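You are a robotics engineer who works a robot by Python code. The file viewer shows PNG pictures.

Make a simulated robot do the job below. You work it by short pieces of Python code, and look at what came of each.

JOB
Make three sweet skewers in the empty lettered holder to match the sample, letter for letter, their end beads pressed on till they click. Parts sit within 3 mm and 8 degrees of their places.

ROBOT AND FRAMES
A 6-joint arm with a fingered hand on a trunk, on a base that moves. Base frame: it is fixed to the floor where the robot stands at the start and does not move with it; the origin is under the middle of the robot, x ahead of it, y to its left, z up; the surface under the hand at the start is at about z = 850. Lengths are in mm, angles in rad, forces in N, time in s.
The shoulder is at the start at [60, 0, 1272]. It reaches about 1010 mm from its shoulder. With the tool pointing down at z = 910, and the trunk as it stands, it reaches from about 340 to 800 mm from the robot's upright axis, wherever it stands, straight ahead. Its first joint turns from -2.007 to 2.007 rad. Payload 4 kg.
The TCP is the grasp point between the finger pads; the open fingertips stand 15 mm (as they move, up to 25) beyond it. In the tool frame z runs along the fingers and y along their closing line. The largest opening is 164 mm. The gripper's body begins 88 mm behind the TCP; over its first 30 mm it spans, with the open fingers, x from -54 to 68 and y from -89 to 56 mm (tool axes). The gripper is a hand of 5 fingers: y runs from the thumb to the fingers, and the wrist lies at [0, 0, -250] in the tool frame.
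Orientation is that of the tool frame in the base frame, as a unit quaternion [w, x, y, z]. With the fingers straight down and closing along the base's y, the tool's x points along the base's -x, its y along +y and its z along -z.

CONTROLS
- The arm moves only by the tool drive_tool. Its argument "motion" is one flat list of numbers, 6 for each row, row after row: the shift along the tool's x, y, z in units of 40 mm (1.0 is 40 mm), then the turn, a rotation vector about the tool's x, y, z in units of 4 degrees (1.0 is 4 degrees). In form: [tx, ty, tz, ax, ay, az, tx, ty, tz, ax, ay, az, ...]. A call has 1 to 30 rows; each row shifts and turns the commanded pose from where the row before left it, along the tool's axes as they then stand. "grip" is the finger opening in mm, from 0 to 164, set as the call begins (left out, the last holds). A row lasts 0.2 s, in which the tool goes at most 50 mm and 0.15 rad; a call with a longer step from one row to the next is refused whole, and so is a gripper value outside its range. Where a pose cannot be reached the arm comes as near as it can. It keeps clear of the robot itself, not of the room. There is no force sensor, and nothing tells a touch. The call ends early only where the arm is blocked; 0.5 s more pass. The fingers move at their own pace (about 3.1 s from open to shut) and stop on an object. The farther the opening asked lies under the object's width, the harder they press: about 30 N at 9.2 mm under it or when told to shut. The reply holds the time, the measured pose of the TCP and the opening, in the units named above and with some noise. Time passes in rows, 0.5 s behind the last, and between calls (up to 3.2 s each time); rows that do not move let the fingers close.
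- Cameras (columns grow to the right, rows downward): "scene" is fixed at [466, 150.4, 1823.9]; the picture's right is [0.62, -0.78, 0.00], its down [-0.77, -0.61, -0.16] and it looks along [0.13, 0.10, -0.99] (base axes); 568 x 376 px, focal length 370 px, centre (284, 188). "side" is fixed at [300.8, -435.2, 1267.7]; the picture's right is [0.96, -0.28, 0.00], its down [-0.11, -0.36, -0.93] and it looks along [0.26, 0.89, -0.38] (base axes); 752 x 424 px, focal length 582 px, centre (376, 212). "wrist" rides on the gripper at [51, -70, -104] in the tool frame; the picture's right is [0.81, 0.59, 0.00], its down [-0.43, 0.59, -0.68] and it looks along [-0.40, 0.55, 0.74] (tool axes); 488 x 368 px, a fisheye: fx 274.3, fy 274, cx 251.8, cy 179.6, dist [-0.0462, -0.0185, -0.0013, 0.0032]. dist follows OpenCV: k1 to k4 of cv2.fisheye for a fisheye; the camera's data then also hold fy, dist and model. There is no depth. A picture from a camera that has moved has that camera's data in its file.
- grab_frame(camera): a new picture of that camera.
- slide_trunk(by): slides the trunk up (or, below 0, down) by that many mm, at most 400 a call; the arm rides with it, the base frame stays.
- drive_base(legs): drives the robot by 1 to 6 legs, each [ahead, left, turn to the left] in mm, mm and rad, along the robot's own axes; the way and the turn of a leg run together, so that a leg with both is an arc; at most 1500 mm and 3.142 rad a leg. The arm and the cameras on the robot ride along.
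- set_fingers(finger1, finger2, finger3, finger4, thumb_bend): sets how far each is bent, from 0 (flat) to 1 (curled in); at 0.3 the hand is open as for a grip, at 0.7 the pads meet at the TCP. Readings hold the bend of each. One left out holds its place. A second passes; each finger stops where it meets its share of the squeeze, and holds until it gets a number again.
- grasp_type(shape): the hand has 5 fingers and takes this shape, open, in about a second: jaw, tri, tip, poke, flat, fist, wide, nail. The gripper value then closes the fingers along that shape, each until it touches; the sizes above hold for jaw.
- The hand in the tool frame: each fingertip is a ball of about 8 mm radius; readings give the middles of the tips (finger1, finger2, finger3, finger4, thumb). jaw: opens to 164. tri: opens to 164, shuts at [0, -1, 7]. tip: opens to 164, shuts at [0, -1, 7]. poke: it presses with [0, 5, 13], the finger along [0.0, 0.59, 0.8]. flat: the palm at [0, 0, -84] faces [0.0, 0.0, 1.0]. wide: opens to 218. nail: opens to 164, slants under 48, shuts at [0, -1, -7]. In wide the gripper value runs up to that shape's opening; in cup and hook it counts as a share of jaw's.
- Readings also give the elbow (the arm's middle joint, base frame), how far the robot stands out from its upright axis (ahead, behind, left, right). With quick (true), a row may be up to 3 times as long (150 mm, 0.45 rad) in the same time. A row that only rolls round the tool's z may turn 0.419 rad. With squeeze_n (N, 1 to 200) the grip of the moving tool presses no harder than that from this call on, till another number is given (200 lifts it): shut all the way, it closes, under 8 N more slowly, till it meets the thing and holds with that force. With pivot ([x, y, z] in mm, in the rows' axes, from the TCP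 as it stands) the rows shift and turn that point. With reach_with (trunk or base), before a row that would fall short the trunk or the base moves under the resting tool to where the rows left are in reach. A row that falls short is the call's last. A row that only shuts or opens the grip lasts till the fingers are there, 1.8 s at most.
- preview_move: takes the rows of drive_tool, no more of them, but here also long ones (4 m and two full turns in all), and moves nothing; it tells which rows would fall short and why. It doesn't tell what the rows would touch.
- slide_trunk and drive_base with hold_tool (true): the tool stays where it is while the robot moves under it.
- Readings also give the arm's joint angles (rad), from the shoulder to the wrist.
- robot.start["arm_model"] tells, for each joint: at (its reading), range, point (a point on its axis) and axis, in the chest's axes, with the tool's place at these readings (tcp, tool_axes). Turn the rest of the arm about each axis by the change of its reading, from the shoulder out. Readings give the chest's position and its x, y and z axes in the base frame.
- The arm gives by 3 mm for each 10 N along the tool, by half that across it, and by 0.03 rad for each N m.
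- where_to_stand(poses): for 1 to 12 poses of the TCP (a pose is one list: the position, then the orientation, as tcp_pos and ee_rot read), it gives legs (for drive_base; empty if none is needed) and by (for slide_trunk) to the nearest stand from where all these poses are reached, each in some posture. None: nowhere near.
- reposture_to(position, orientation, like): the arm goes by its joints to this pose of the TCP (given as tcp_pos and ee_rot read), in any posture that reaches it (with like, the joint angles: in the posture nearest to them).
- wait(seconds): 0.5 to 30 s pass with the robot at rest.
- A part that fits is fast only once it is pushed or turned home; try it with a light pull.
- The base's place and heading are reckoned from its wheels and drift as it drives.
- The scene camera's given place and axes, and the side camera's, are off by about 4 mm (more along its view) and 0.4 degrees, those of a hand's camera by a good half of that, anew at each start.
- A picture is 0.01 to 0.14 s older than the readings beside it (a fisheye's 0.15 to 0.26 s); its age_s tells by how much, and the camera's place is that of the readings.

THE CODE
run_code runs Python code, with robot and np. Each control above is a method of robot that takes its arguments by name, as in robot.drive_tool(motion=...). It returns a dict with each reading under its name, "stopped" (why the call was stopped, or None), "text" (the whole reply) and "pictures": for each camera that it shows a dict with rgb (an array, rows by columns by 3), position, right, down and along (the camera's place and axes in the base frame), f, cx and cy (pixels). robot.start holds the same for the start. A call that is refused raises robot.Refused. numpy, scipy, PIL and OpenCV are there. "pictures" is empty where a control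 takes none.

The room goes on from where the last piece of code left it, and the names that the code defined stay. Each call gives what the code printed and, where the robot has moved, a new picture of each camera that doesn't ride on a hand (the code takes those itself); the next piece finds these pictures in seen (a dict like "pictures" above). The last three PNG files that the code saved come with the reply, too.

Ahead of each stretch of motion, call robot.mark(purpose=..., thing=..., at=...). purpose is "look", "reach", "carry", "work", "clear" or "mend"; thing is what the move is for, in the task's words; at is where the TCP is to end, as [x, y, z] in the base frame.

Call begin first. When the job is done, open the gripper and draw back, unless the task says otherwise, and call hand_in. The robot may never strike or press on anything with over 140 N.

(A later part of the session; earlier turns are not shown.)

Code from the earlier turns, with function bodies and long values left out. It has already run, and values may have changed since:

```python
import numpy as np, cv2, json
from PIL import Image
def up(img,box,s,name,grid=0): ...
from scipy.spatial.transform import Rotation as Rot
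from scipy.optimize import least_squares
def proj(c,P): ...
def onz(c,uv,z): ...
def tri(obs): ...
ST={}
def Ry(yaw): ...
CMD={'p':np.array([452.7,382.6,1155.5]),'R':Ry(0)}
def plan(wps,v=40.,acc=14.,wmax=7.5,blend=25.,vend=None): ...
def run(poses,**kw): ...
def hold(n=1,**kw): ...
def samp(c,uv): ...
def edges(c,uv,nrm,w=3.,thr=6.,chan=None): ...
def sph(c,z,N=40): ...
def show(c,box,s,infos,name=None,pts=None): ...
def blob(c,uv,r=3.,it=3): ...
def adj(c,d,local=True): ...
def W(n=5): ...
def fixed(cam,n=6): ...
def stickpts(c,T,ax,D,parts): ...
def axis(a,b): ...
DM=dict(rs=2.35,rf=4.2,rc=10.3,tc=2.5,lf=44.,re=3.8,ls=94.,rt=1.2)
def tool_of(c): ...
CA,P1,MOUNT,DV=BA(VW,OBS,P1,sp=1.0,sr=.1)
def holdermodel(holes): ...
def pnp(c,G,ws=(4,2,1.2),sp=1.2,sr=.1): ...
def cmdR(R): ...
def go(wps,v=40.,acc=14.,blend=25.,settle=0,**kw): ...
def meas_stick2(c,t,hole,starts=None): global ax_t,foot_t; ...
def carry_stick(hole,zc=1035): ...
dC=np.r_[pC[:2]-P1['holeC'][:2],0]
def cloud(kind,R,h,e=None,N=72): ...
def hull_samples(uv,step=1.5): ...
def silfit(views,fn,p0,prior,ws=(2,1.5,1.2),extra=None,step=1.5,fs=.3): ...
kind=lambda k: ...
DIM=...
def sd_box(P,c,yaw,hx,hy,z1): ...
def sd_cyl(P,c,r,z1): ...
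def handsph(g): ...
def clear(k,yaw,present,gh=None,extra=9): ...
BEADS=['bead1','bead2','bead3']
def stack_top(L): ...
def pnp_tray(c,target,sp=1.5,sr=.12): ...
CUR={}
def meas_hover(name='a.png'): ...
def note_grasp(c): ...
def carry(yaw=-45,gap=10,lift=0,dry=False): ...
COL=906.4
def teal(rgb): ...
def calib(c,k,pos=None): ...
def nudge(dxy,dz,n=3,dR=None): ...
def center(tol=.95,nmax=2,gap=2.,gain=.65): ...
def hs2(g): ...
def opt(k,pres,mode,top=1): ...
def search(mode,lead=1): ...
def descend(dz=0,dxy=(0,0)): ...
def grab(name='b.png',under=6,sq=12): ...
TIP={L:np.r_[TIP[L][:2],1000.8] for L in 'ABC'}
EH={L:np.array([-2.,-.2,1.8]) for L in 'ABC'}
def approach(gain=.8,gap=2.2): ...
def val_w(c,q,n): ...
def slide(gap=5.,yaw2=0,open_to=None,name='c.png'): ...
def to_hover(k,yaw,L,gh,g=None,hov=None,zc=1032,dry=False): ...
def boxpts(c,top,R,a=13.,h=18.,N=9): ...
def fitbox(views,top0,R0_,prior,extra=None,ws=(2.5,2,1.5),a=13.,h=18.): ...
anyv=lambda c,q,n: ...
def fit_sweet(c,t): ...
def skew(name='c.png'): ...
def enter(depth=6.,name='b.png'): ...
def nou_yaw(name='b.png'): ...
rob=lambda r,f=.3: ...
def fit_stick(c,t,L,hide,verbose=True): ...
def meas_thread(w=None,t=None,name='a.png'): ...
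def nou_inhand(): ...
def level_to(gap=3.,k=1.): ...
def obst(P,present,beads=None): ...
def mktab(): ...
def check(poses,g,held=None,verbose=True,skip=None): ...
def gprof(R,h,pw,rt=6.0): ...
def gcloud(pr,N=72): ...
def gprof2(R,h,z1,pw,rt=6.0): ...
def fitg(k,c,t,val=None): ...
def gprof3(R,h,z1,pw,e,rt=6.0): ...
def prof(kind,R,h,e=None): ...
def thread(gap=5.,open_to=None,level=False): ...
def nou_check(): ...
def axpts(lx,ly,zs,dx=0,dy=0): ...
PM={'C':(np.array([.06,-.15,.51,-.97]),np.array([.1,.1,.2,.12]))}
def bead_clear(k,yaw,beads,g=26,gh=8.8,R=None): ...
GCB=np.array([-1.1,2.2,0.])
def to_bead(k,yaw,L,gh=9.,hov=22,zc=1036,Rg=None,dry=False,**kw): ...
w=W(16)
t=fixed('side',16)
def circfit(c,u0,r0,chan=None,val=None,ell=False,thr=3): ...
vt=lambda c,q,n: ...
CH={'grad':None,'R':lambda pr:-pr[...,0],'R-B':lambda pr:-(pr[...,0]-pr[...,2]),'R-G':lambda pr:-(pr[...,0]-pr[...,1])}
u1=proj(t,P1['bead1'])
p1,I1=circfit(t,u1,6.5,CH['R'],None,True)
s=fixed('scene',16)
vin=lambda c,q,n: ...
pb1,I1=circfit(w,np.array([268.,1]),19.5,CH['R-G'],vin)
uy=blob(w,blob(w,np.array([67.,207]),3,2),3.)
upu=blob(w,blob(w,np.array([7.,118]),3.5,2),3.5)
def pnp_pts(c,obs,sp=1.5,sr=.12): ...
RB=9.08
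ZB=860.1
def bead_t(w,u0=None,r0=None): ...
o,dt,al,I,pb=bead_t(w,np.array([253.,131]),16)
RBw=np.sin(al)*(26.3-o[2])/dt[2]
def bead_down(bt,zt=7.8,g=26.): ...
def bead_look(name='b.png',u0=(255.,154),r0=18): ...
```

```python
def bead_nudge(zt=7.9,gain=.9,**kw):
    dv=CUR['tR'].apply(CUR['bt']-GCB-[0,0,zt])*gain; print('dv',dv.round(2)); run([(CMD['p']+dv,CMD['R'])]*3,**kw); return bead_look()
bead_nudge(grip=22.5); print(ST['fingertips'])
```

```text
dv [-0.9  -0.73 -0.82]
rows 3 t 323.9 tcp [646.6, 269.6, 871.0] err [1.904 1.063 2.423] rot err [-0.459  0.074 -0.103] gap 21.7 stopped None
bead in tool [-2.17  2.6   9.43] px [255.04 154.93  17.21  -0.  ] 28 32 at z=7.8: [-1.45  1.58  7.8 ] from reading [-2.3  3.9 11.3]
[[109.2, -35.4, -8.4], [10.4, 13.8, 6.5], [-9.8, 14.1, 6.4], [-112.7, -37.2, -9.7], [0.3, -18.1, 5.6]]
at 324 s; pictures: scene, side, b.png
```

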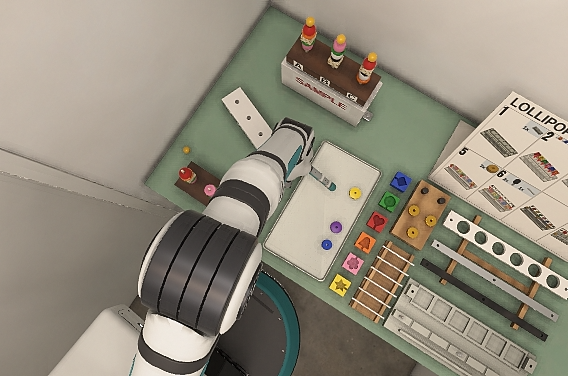

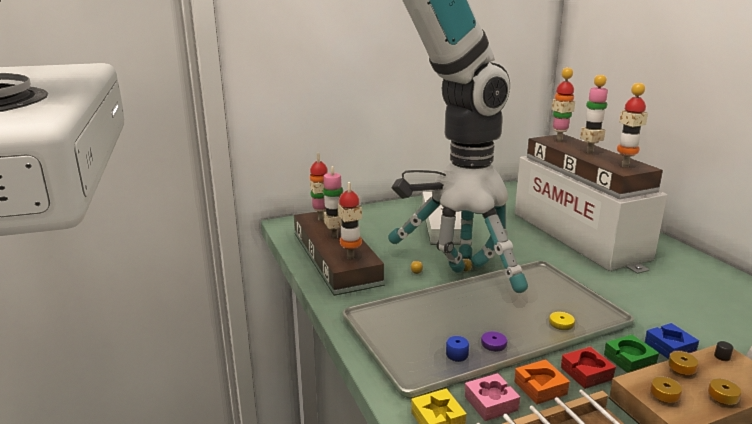

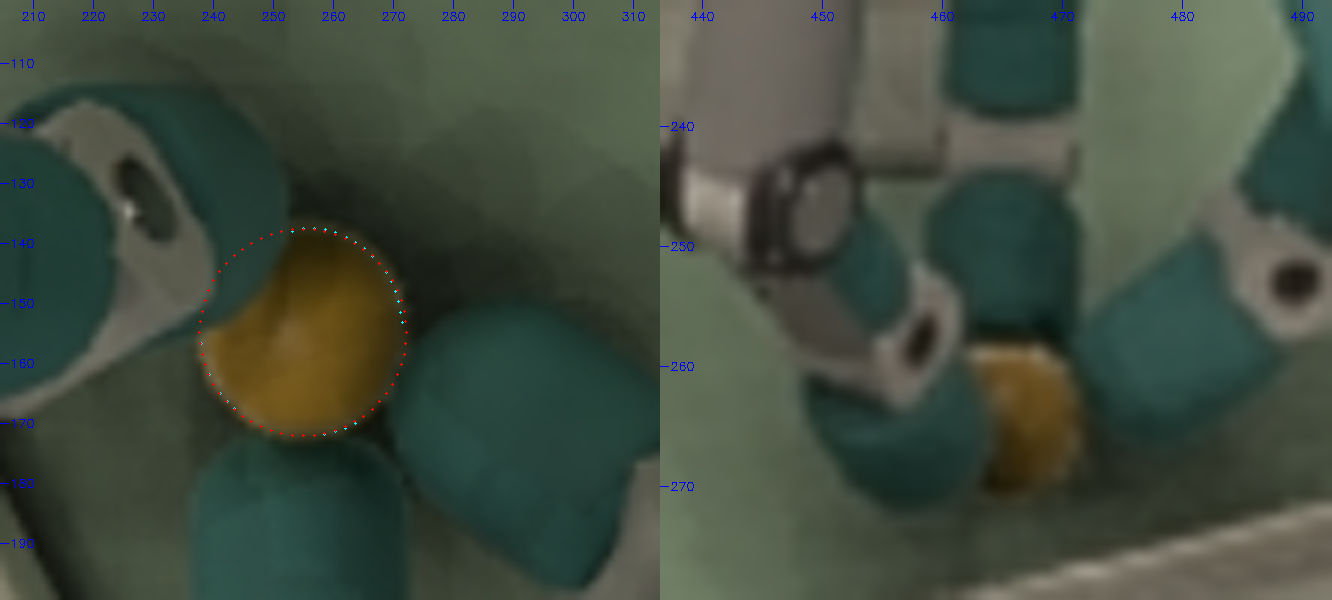

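```python
hold(3,grip=12.,squeeze_n=12); bead_look(); print(ST['fingertips'],ST['bend'])
```

```text
rows 3 t 325.2 tcp [646.5, 269.6, 870.9] err [1.804 1.063 2.323] rot err [-0.459  0.074 -0.103] gap 14.9 stopped None
bead in tool [-1.12  0.57  8.56] px [254.47 152.56  17.46  -0.  ] 17 20 at z=7.8: [-0.78  0.1   7.8 ] from reading [-2.3  3.9 11.2]
[[101.5, -32.9, -0.8], [7.7, 11.0, 5.9], [-8.1, 11.4, 6.4], [-103.0, -33.8, -2.4], [0.1, -12.8, 5.3]] [0.15, 0.68, 0.68, 0.14, 0.66]
at 325 s; pictures: scene, side, b.png
```

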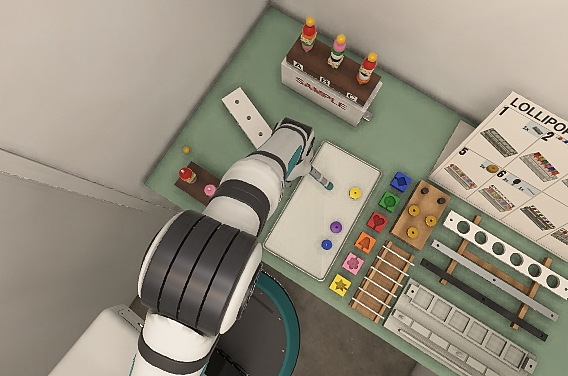

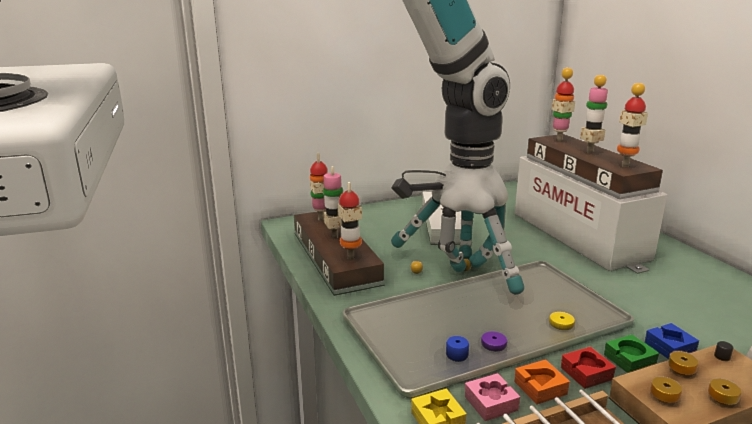

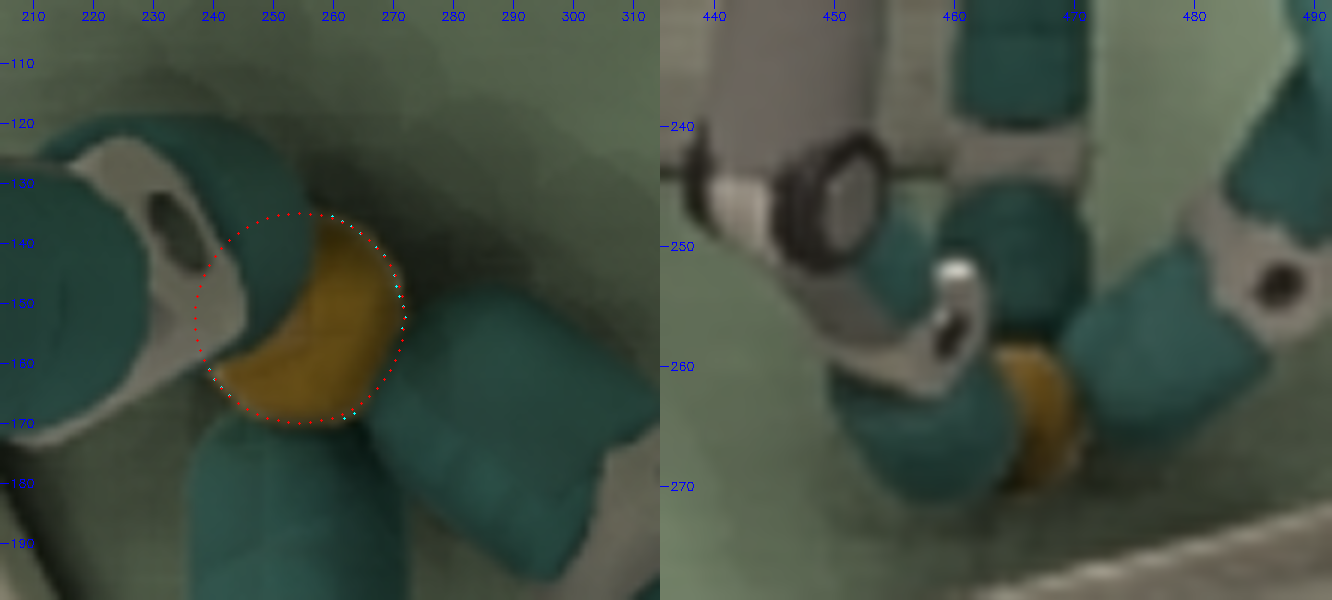

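```python
robot.mark(purpose='carry',thing='end bead for C',at=[478,291,1007])
p0=CMD['p'].copy(); run([(p0+[0,0,z],CMD['R']) for z in (3,9,15,18,18)]); px0=CUR['px'].copy(); bead_look(); print(CUR['px']-px0,ST['fingertips'])
```

```text
rows 5 t 326.4 tcp [646.3, 269.1, 888.8] err [1.604 0.563 2.223] rot err [-0.517 -0.025 -0.103] gap 15.6 stopped None
bead in tool [-0.88  0.13  8.17] px [254.35 152.24  17.53  -0.  ] 19 19 at z=7.8: [-0.72 -0.09  7.8 ] from reading [-3.1  2.4 28.1]
[-0.117 -0.323  0.072  0.   ] [[100.4, -33.6, 0.0], [7.7, 11.0, 5.9], [-8.1, 11.4, 6.4], [-100.3, -31.7, 0.1], [-0.5, -13.3, 4.4]]
at 326 s; pictures: scene, side, b.png
```

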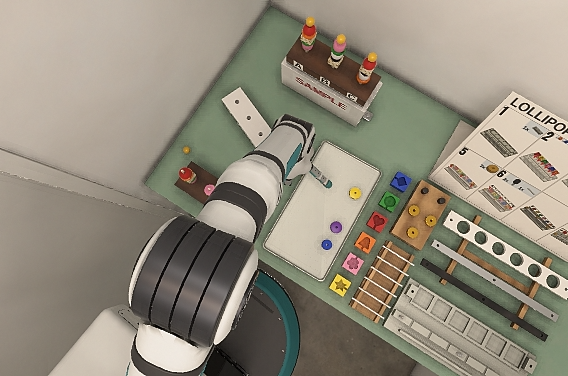

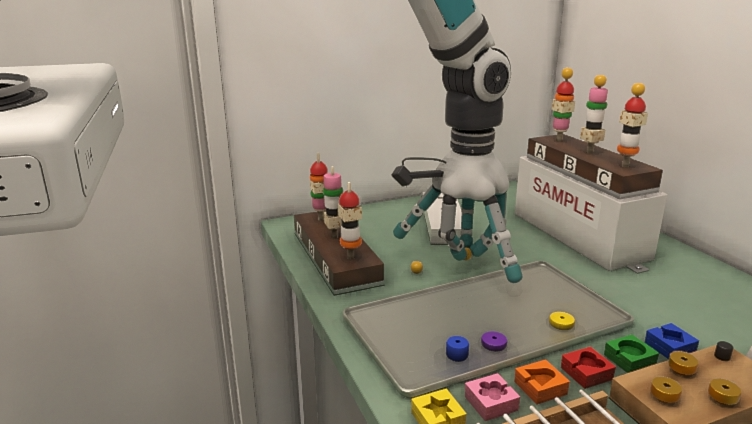

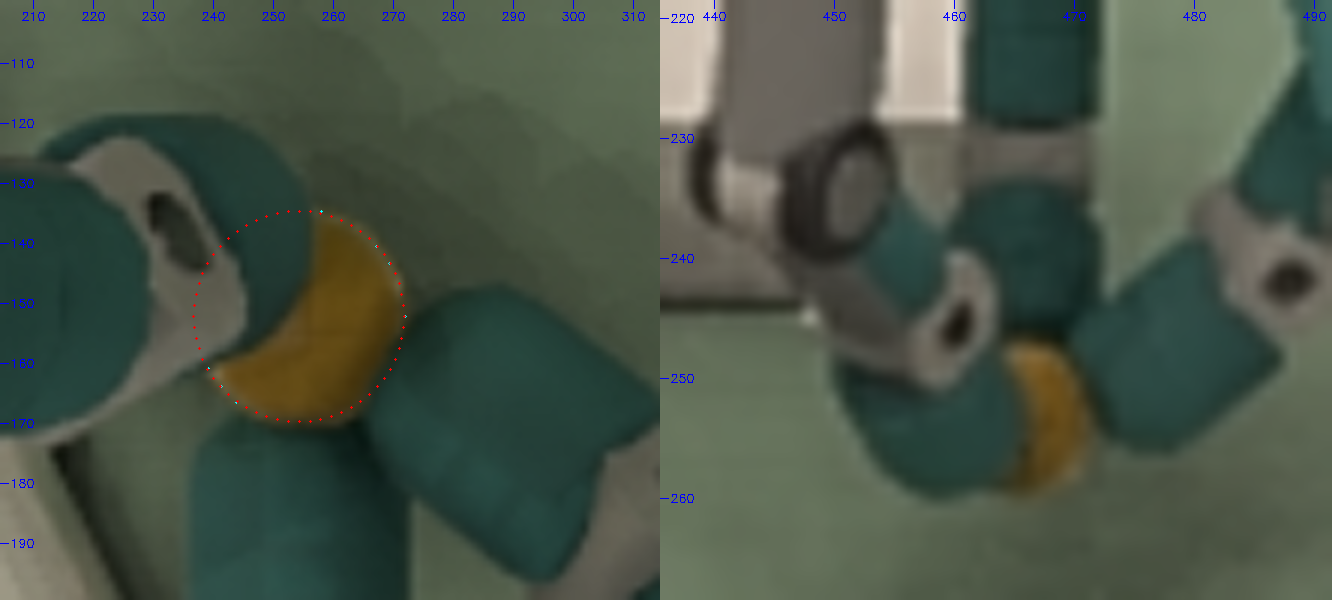

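```python
def bead_carry(yaw=-55,gap=13,side=(0,-4),Rt=None,dry=False,lift=12):
    L=CUR['L']; Rt=Rt or Ry(yaw); pt=TIP[L]+[*side,gap+9]-Rt.apply(CUR['bt']); q=pt-EH[L]; Rq=cmdR(Rt); p0=CMD['p']; dirv=q[:2]-p0[:2]; zc=max(q[2]+8,1038)
    for f_ in (.65,.5,.35,.2,.05):
        wp=[(p0+[0,0,lift],CMD['R']),(np.r_[p0[:2]+f_*dirv,zc],Rot.from_rotvec((Rq*CMD['R'].inv()).as_rotvec()*(f_+.1))*CMD['R']),(np.r_[q[:2]-dirv/np.linalg.norm(dirv)*8,zc],Rq),(q,Rq)]
        ps=plan(wp,34,7,blend=[10,45,25])
        if check(ps,ST['finger_gap'],held=12,verbose=False)>9: break
    m=check(ps,ST['finger_gap'],held=12); print('f',f_,'rows',len(ps))
    if dry or m<3: return False
    run(ps+[ps[-1]]*2); return True
if bead_carry():
    w=W(10); t=fixed('side',12); c=pnp(w,holdermodel([])); tp,tR=tool_of(c); B=tp+tR.apply(CUR['bt']); print(B,TIP['C'])
    u=proj(t,TIP['C']).astype(int)
    Image.fromarray(np.hstack([show(c,(215,70,305,180),8,[],None,pts=proj(c,np.array([B,TIP['C']]))),show(t,(u[0]-20,u[1]-32,u[0]+20,u[1]+23),16,[],None,pts=proj(t,np.array([B,TIP['C']])))])).save('a.png')
```

```text
clear {'stickB': 11}
f 0.5 rows 13
rows 15 t 329.5 tcp [482.1, 288.9, 1031.2] err [2.217 2.585 2.45 ] rot err [-0.305  0.148 -0.134] gap 14.6 stopped None
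pnp [-0.59 -0.01  0.67 -0.   -0.02 -0.02] inl 55 / 55 med 0.06
[ 480.325  288.333 1023.361] [ 478.494  290.172 1000.581]
at 330 s; pictures: scene, side, a.png
```

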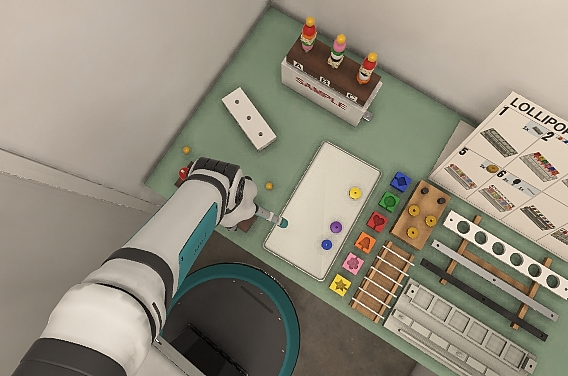

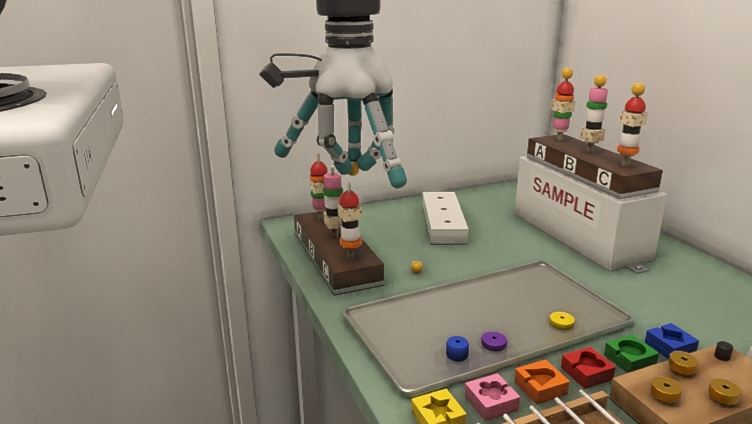

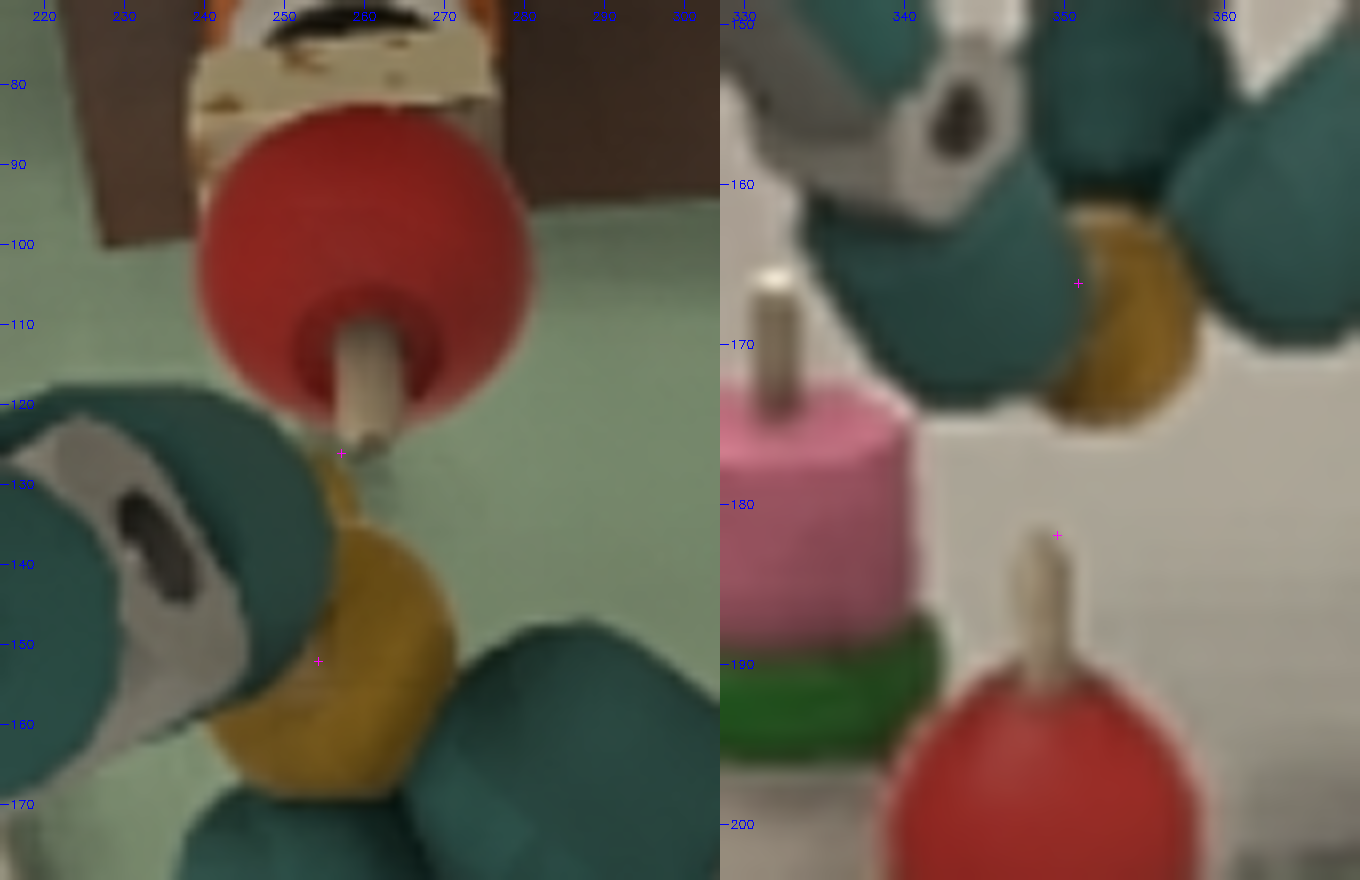

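```python
def yel(rgb): return (rgb[...,0]>1.12*rgb[...,1])&(rgb[...,1]>1.45*rgb[...,2])
def fit_bead(c,t,B0,R0=9.25,sR=.03,verbose=True,ws=(3.5,2.2,1.5)):
    x=np.r_[B0,R0]; x0=x.copy(); N=60
    for w_ in ws:
        M=[]
        for cc in (c,t):
            if cc is None: continue
            P,Po,Pt=sph(cc,x[2],N)([x[0],x[1],x[3]]); uv=proj(cc,P); n=uv-proj(cc,x[:3]); n/=np.linalg.norm(n,axis=1)[:,None]; wr=bool(cc.get('model'))
            q,ok=edges(cc,uv,n,w_ if wr else min(w_,2.5),2.5,(lambda pr:-(pr[...,0]-pr[...,1])) if wr else None)
            ins=samp(cc,q-(3 if wr else 1.8)*n); out=samp(cc,q+(2.5 if wr else 1.8)*n)
            ok&=yel(ins)&~yel(out)&~teal(out)&~teal(samp(cc,q+(4 if wr else 2.5)*n))&~(out[:,0]>1.6*out[:,1])
            if wr:   # far side of the bead, seen against finger 3 behind it
                far=(n[:,1]>.8)&(n[:,0]<.35)&(n[:,0]>-.45); q2,ok2=edges(cc,uv,n,w_,2.5,lambda pr:-(pr[...,0]-pr[...,1])); ok|=far&ok2&yel(ins)
            M.append((cc,q,n,ok))
        def rs(y): return [((proj(cc,sph(cc,y[2],N)([y[0],y[1],y[3]])[0])-q)*n).sum(1)[ok] for cc,q,n,ok in M]
        x=least_squares(lambda y:np.r_[np.concatenate(rs(y)),.3*(y-x0)/[2,2,2,sR]],x,loss='soft_l1',f_scale=.25).x
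    I=[dict(q=q[ok],uv=proj(cc,sph(cc,x[2],N)([x[0],x[1],x[3]])[0]),n=int((abs(r)<.4).sum()),N=int(ok.sum())) for (cc,q,n,ok),r in zip(M,rs(x))]
    if verbose: print('bead',x.round(2),'d',(x[:3]-B0).round(2),[(i['n'],i['N']) for i in I])
    return x,I
x,I=fit_bead(c,t,B+[1.5,0,-2.5],sR=1.); print(tR.inv().apply(x[:3]-tp))
def fit_tip(c,t,L,zmax_w=91.5,zmax_s=91.5,verbose=True):
    H=P1['hole'+L]+(dC if L=='C' else 0); h0=stack_top(L)-COL
    def geo(p): ax=axis(p[2],p[3]); return H+[p[0],p[1],0]+ax*(COL-H[2]),ax
    v=[(t,[('shaft',h0+3.5,zmax_s,10)])]+([(c,[('shaft',h0+.5,zmax_w,12)])] if zmax_w>h0+3 else [])
    pm,sg=PM.get(L,(np.array([0,0,0,-.15]),np.array([.2,.2,.9,.9]))); best=None
    for l0 in [pm[2:],(0,0),(0,.9),(0,-.9),(.8,0),(-.8,0)]:
        p=np.r_[0,0,l0]
        for w in (2.5,1.8,1.3):
            M=[]
            for cc,parts in v:
                P,Po,Pt=stickpts(cc,*geo(p),DM,parts); uv=proj(cc,P); tg=proj(cc,Pt)-uv; n=np.stack([tg[:,1],-tg[:,0]],1); n/=np.linalg.norm(n,axis=1)[:,None]
                q,ok=edges(cc,uv,n,w if cc.get('model') else min(w,1.3),3.); ok&=~teal(samp(cc,q+2*n))&~teal(samp(cc,q-2*n)); M.append((q,ok,n))
            rs=lambda x:[((proj(cc,stickpts(cc,*geo(x),DM,parts)[0])-q)*n).sum(1)[ok] for (cc,parts),(q,ok,n) in zip(v,M)]
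            p=least_squares(lambda x:np.r_[rob(np.concatenate(rs(x)),.5),.6*(x-pm)/sg],p).x
        I=[dict(q=q[ok],uv=proj(cc,stickpts(cc,*geo(p),DM,parts)[0]),n=int((abs(r)<.6).sum()),N=len(q)) for (cc,parts),(q,ok,n),r in zip(v,M,rs(p))]; s_=sum(i['n'] for i in I)
        if best is None or s_>best[0]+2: best=(s_,p,I)
    _,p,I=best; T,ax=geo(p); tip=T+ax*94.2
    if verbose: print('stick',p.round(2),[(i['n'],i['N']) for i in I],'tip',tip.round(2))
    return tip,ax,I,p
PM={}
tip,sax,Ik,ps=fit_tip(c,t,'C')
def bead_show(c,t,I,Ik,pts,name='a.png'):
    u=proj(t,TIP[CUR['L']]).astype(int)
    Image.fromarray(np.hstack([show(c,(215,80,305,190),8,I[:1]+Ik[1:],None,pts=proj(c,pts)),show(t,(u[0]-20,u[1]-30,u[0]+20,u[1]+25),16,I[1:]+Ik[:1],None,pts=proj(t,pts))])).save(name)
bead_show(c,t,I,Ik,np.array([x[:3],tip]))
```

```text
bead [ 481.89  288.34 1020.68    9.43] d [ 0.07  0.   -0.18] [(20, 27), (17, 19)]
[-1.763  1.418 10.857]
stick [0.   0.   0.04 0.07] [(16, 20), (21, 24)] tip [ 477.73  292.4  1000.6 ]
at 330 s; pictures: a.png
```

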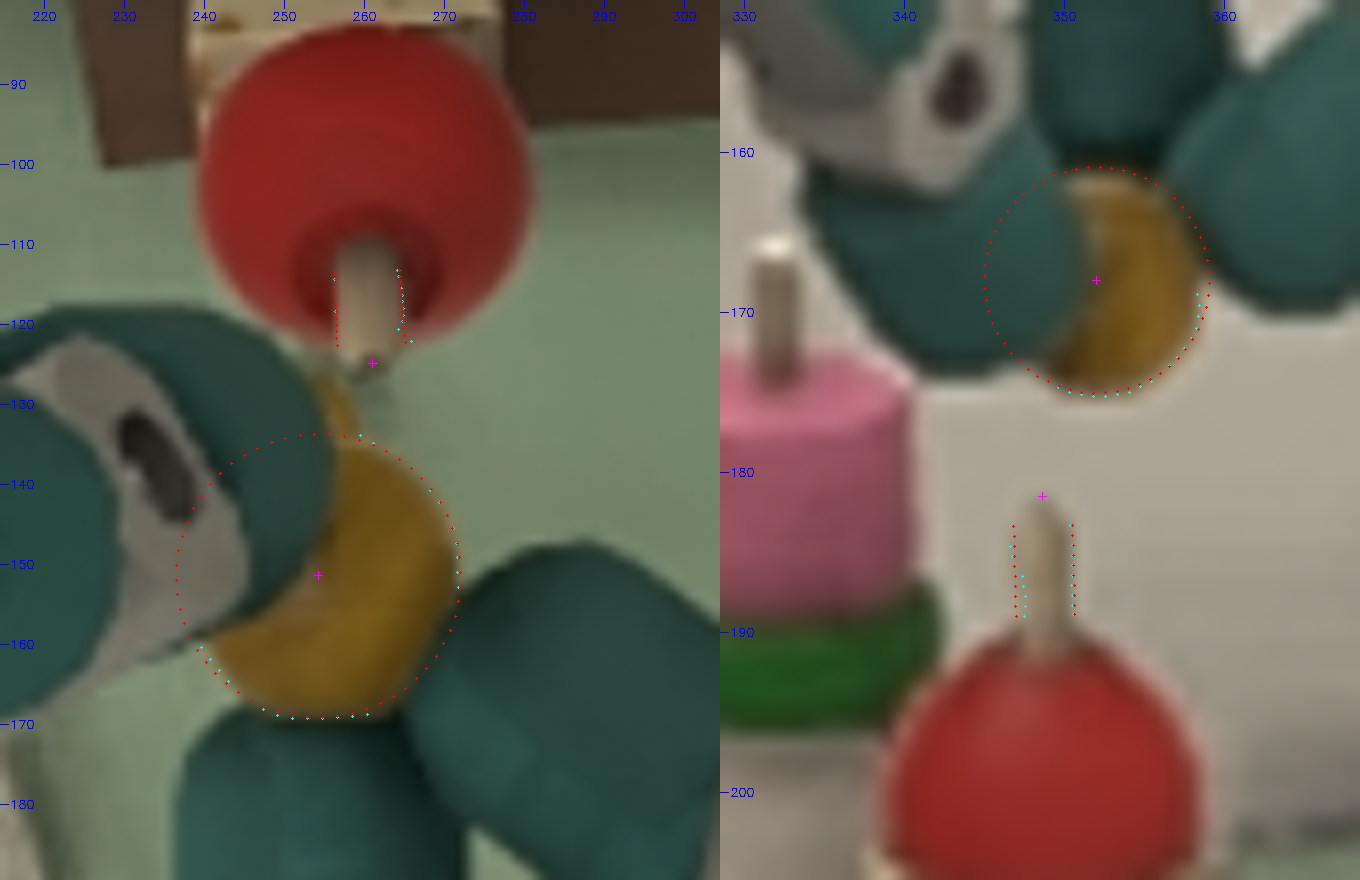

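```python
RB=9.42; CUR['bt']=tR.inv().apply(x[:3]-tp); TIP['C']=tip; PM['C']=(ps.copy(),np.array([.1,.1,.15,.1]))
def meas_bead(name='a.png',upd=True):
    w=W(8); t=fixed('side',10); L=CUR['L']; c=pnp(w,holdermodel([])); tp,tR=tool_of(c); B0=tp+tR.apply(CUR['bt'])
    x,I=fit_bead(c,t,B0,RB,.02); B=x[:3]; zs=min(91.5,B[2]-RB-3-COL); zw=min(91.5,B[2]-RB/np.sin(np.radians(36))-3-COL)
    if zs>stack_top(L)-COL+6: tip,sax,Ik,ps=fit_tip(c,t,L,zw,zs)
    else: tip,Ik=TIP[L],[]
    if upd: TIP[L]=tip
    bt=tR.inv().apply(B-tp); off=B-[0,0,9.]-tip
    print('bottom-tip',off.round(2),'in tool',bt.round(2),'E',(tp-CMD['p']).round(1),'gap',ST['finger_gap'])
    CUR.update(c=c,t=t,tp=tp,tR=tR,B=B,bt=bt,off=off,tip=tip); bead_show(c,t,I,Ik,np.array([B,tip]),name)
CUR['off']=x[:3]-[0,0,9.]-tip
o=CUR['off']; nudge(-o[:2]*.9,-(o[2]-2.2)); meas_bead()
```

```text
rows 4 t 330.5 tcp [477.1, 292.1, 1022.4] err [0.968 2.13  2.527] rot err [-0.305  0.148 -0.134] gap 15.2 stopped None
pnp [-0.94 -0.43 -0.13  0.01 -0.   -0.06] inl 54 / 55 med 0.07
bead [ 477.8   291.54 1011.97    9.42] d [ 0.53 -0.   -0.48] [(20, 23), (17, 17)]
stick [0.01 0.06 0.09 0.18] [(19, 20), (12, 24)] tip [ 477.84  292.66 1000.6 ]
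bottom-tip [-0.04 -1.13  2.37] in tool [-2.06  1.85 11.34] E [-1.   2.2  3.4] gap 15.2
at 331 s; pictures: scene, side, a.png
```

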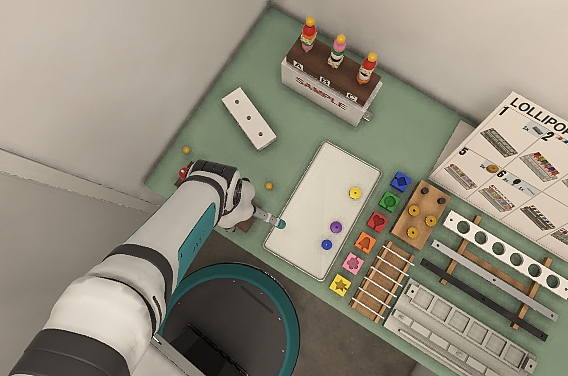

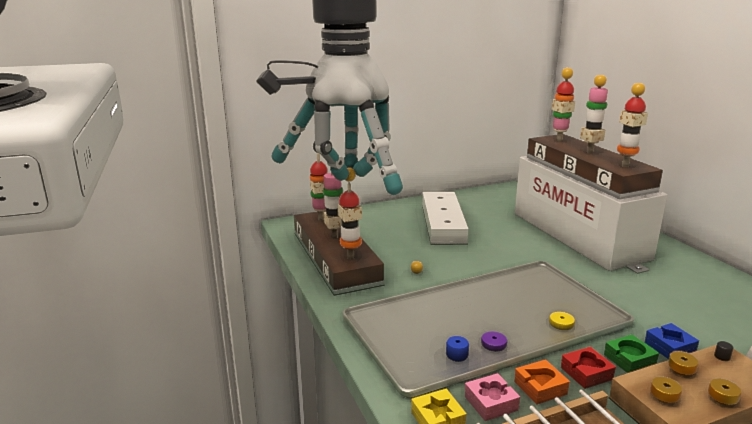

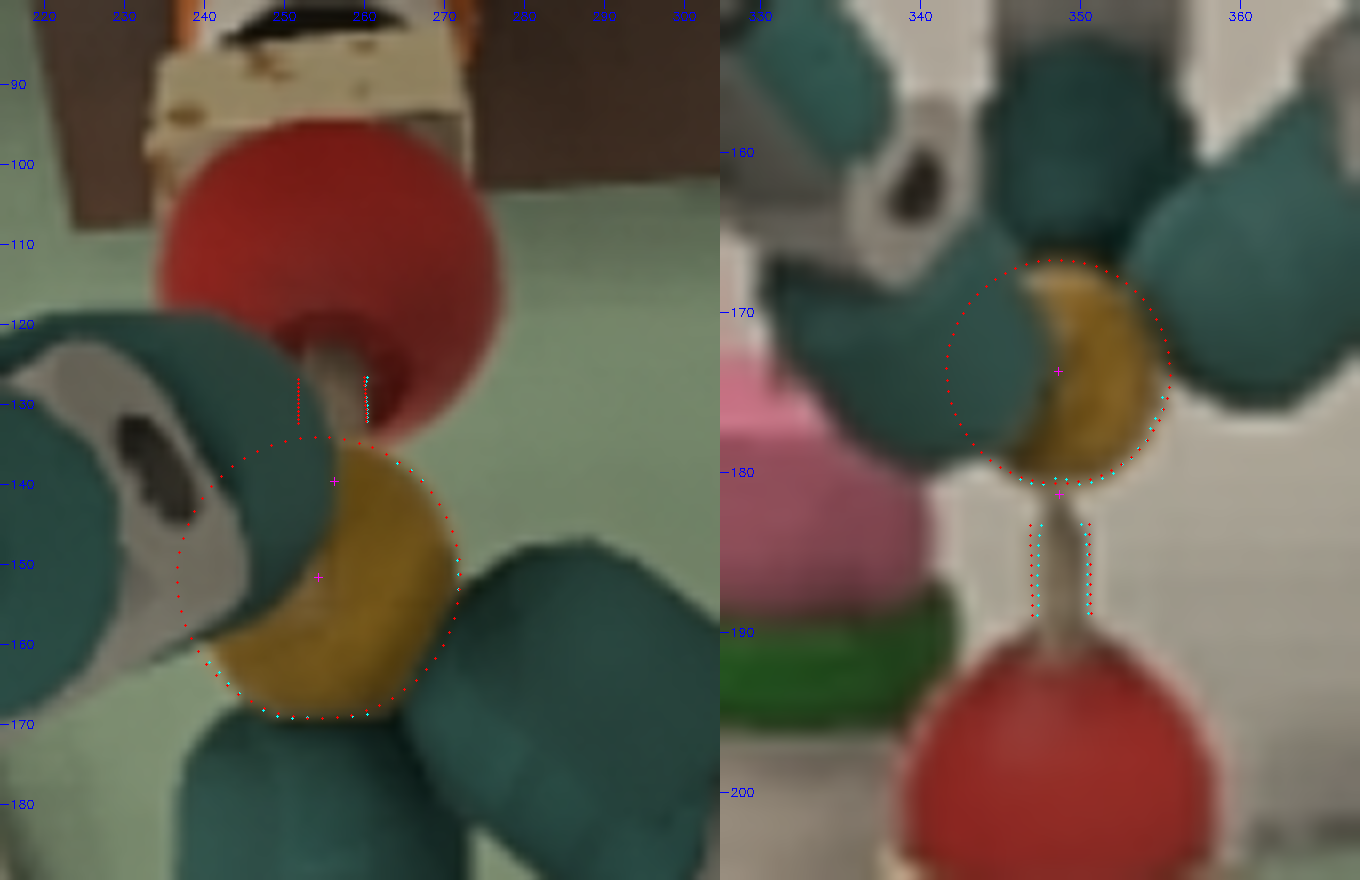

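```python
def bead_enter(depth=4.2,gain=.6,name='b.png'):
    o=CUR['off']; p0=CMD['p'].copy(); D=o[2]+depth; n=int(np.ceil(D/2.2)); b0=CUR['B'][2]; z0=CUR['bt'][2]; dxy=-o[:2]*gain
    run([(p0+[*dxy,-.3],CMD['R'])]+[(p0+[*dxy,-D*(i+1)/n],CMD['R']) for i in range(n)]+[(p0+[*dxy,-D],CMD['R'])]*2)
    meas_bead(name); print('lost',round(CUR['B'][2]-b0+D,2),'slip',round(CUR['bt'][2]-z0,2),ST['fingertips'])
bead_enter()
```

```text
rows 6 t 332.1 tcp [478.1, 291.6, 1014.3] err [1.944 0.954 1.002] rot err [-0.305  0.148 -0.134] gap 15.2 stopped None
pnp [ 0.25  0.4   0.66 -0.02  0.02 -0.02] inl 55 / 55 med 0.06
bead [ 478.37  291.97 1004.38    9.42] d [-0.4  -0.04  0.46] [(17, 20), (12, 17)]
bottom-tip [ 0.54 -0.7  -5.21] in tool [-1.88  1.5  10.88] E [-0.1  2.   2. ] gap 15.2
lost -1.01 slip -0.46 [[100.4, -33.6, 0.0], [7.5, 11.2, 6.3], [-8.1, 11.4, 6.4], [-100.3, -31.7, 0.1], [0.1, -13.4, 5.1]]
at 332 s; pictures: scene, side, b.png
```

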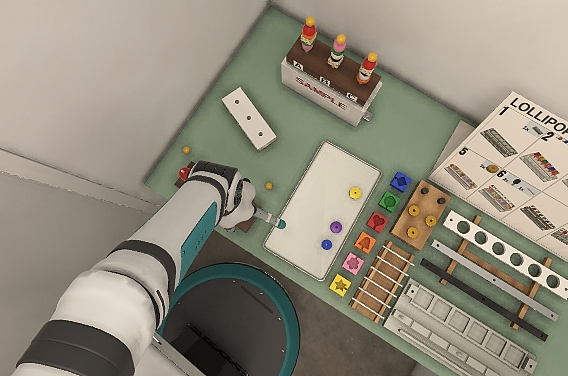

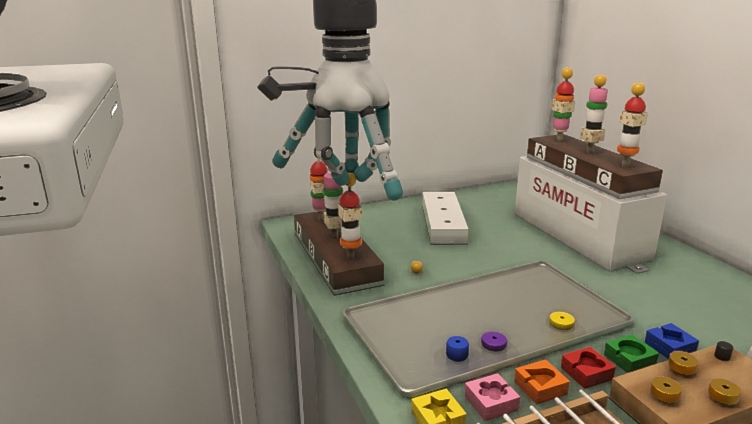

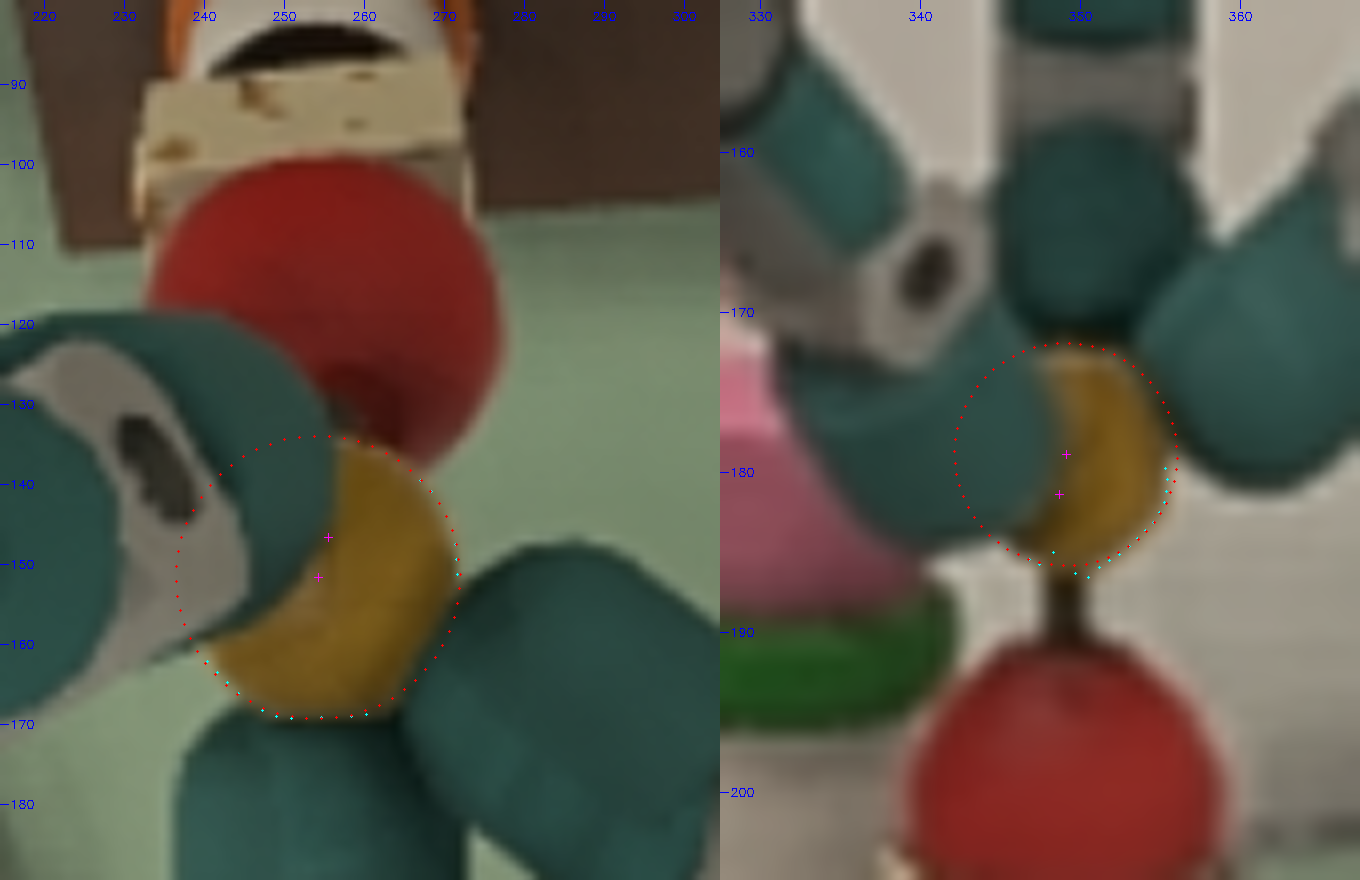

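```python
SEAT=998.5
def bead_press(D,name='a.png',dxy=(0,0),**kw):
    p0=CMD['p'].copy(); n=max(2,int(np.ceil(abs(D)/2.8))); b0=CUR['B'][2]; z0=CUR['bt'][2]; e0=CUR['tp'][2]-p0[2]
    run([(p0+np.array([*dxy,-D])*(i+1)/n,CMD['R']) for i in range(n)]+[(p0+[*dxy,-D],CMD['R'])]*2,**kw)
    meas_bead(name); print('bead z',CUR['B'][2].round(2),'moved',round(CUR['B'][2]-b0,2),'slip',round(CUR['bt'][2]-z0,2),'arm gave',round(CUR['tp'][2]-CMD['p'][2]-2.6,1),ST['fingertips'])
robot.mark(purpose='work',thing='end bead on C',at=[478,292,1009.5])
bead_press(CUR['B'][2]-SEAT+5.5,dxy=(-.4,.3))
```

```text
rows 7 t 333.5 tcp [478.4, 293.1, 1009.3] err [2.644 2.154 7.386] rot err [-0.31  -0.109 -0.188] gap 16.0 stopped None
pnp [ 0.09 -0.84 -0.33  0.01  0.01 -0.04] inl 55 / 57 med 0.07
bead [478.26 292.85 999.68   9.41] d [0.03 0.   1.43] [(15, 19), (11, 11)]
bottom-tip [ 0.43  0.18 -9.92] in tool [-1.89  1.53  9.45] E [0.1 2.6 7.2] gap 16.0
bead z 999.68 moved -4.7 slip -1.43 arm gave 4.6 [[100.4, -33.6, 0.0], [8.7, 11.8, 5.5], [-8.2, 11.2, 5.0], [-100.3, -31.7, 0.1], [0.1, -13.4, 5.1]]
at 334 s; pictures: scene, side, a.png
```

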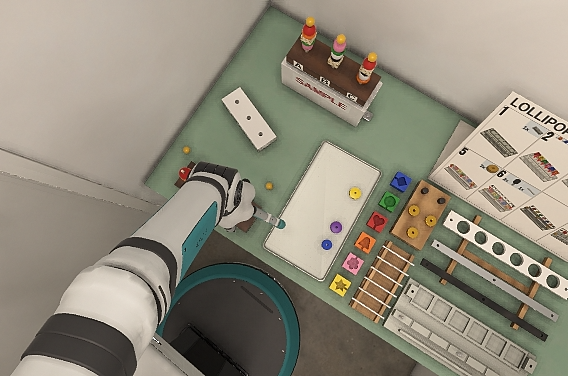

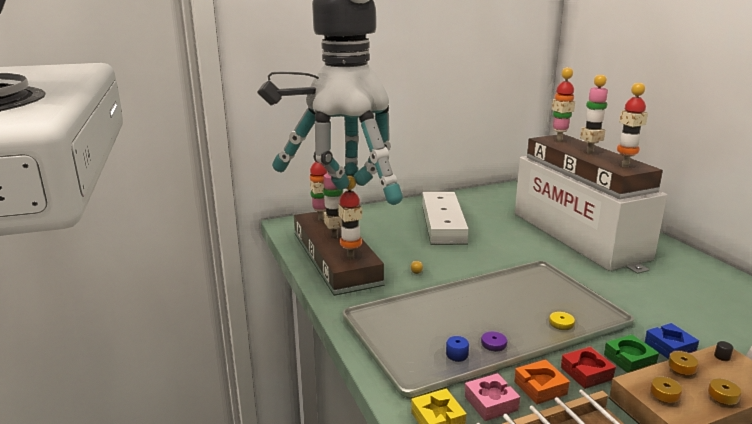

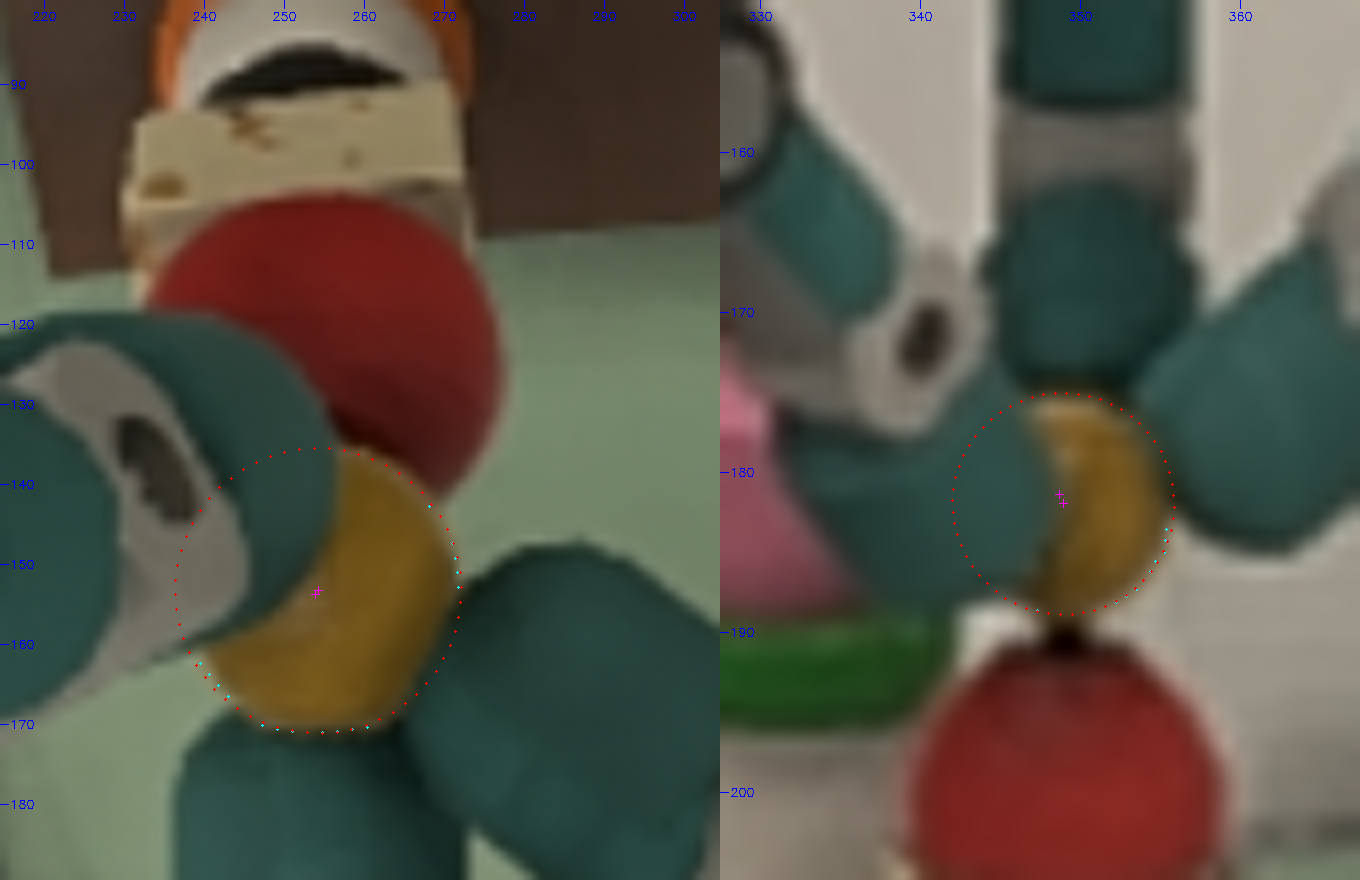

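```python
t=fixed('side',24); s=fixed('scene',24)
SU={'A':((566.8,72.7),(309.5,20)),'B':((599.7,80.3),(342,37)),'C':((637.6,88.6),(375,56))}
SAMP={}
def lum(pr): return pr[...,2]     # blue: bead and sweets are darker than the wall
for L,(ut,us) in SU.items():
    pt_,It=circfit(t,np.array(ut),6.2,lum,thr=3); ps_,Is=circfit(s,np.array(us),4.3,CH['R-B'],thr=2)
    B=tri([(t,pt_[:2]),(s,ps_[:2])]); B=B[0] if isinstance(B,tuple) else B
    kd={'A':'red','B':'pink','C':'red'}[L]; cl=cloud(kd,*DIM[kd]); d=B-t['position']; d/=np.linalg.norm(d); e=np.cross(d,[0,0,1]); e/=np.linalg.norm(e)
    A_=np.radians(np.arange(0,360,12)); T_=np.radians(np.arange(-70,91,10)); ball=np.stack([np.outer(np.cos(T_),np.cos(A_)),np.outer(np.cos(T_),np.sin(A_)),np.outer(np.sin(T_),1+0*A_)],-1).reshape(-1,3)
    pb,Ib=silfit([(t,lambda c,q,n:n[:,1]<.85)],lambda p:ball*p[2]+B+e*p[0]+[0,0,p[1]],[0,0,9.4],[2,2,1],ws=(1.5,1.2))
    pq,Iq=silfit([(t,lambda c,q,n:(n[:,1]<.3)&(abs(q[:,0]-ut[0]+1)>3.5))],lambda p:cl+B+e*p[0]+[0,0,p[1]],[0,-13],[2,3],ws=(1.5,1.2))
    print(L,B.round(1),'ball',pb.round(2),Ib[0]['n'],'sweet',pq.round(2),Iq[0]['n'],'centre over top',round(pb[1]-pq[1],2),'-> z',round(stack_top(L)+pb[1]-pq[1],2)); SAMP[L]=(B,Ib+Iq)
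show(t,(552,62,656,116),12,sum([v[1] for v in SAMP.values()],[]),'a.png')
H=P1['holeC']+dC; cl=cloud('red',*DIM['red'])
pq,Iq=silfit([(t,lambda c,q,n:(n[:,1]<.3)&(n[:,0]>0)&(q[:,0]>352.5))],lambda p:cl+[CUR['B'][0]+p[0],CUR['B'][1],p[1]],[0,986.4],[.3,3],ws=(1.5,1.2)); print('own gumdrop top',pq.round(2),Iq[0]['n'],stack_top('C'))
```

```text
A [ 875.9  403.5 1108.7] ball [-0.07  0.21  8.82] 29 sweet [ -0.07 -14.18] 24 centre over top 14.39 -> z 998.59
B [ 883.6  328.4 1108.4] ball [0.05 0.12 8.83] 32 sweet [  0.07 -11.51] 34 centre over top 11.63 -> z 997.93
C [ 892.1  253.6 1108.3] ball [-0.18  0.02  8.85] 34 sweet [ -0.19 -11.97] 30 centre over top 11.99 -> z 998.29
own gumdrop top [ -0.95 986.61] 15 986.3
at 334 s; pictures: a.png
```

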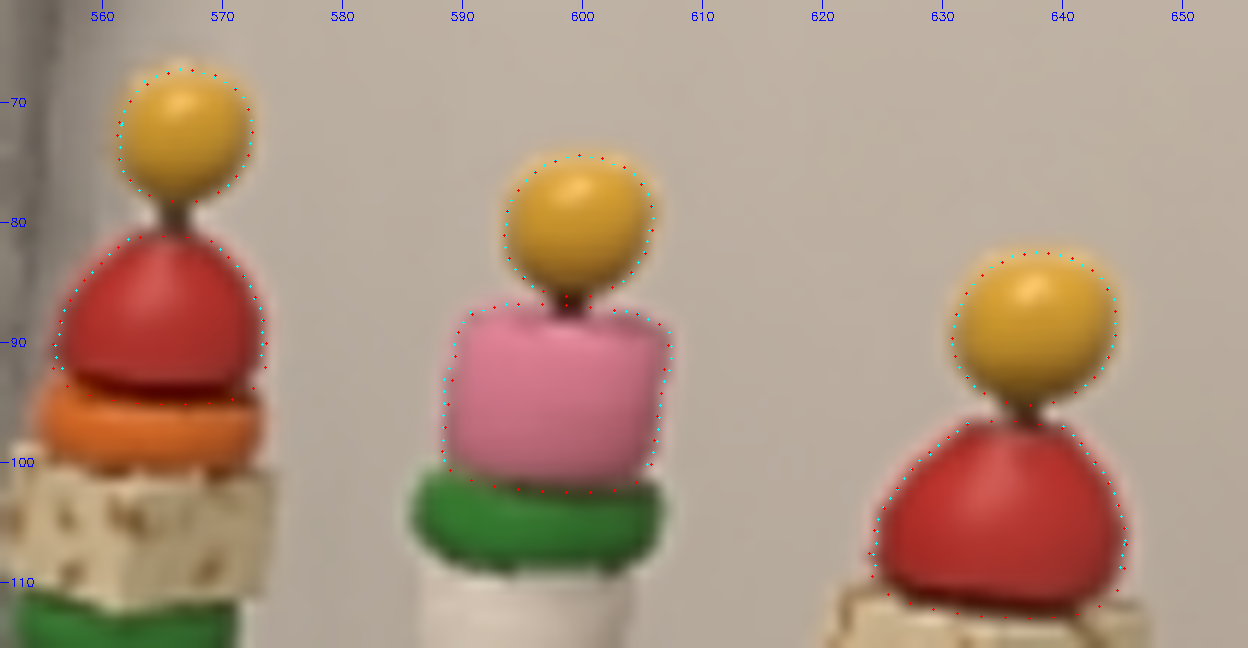

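```python
bead_press(5.,grip=8.,squeeze_n=22)
```

```text
rows 4 t 334.4 tcp [478.4, 294.7, 1008.2] err [ 2.644  3.754 11.286] rot err [-0.261 -0.263 -0.188] gap 16.9 stopped None
pnp [-0.52 -0.55 -0.94  0.01  0.   -0.05] inl 56 / 56 med 0.1
bead [478.61 293.87 999.38   9.41] d [0.1  0.18 0.51] [(11, 15), (10, 11)]
bottom-tip [  0.77   1.21 -10.22] in tool [-1.81  1.73  8.94] E [ 0.3  3.4 11.4] gap 16.9
bead z 999.38 moved -0.3 slip -0.51 arm gave 8.8 [[100.4, -33.6, 0.0], [8.7, 11.8, 5.5], [-8.2, 11.2, 5.0], [-100.3, -31.7, 0.1], [0.3, -11.4, 3.8]]
at 334 s; pictures: scene, side, a.png
```

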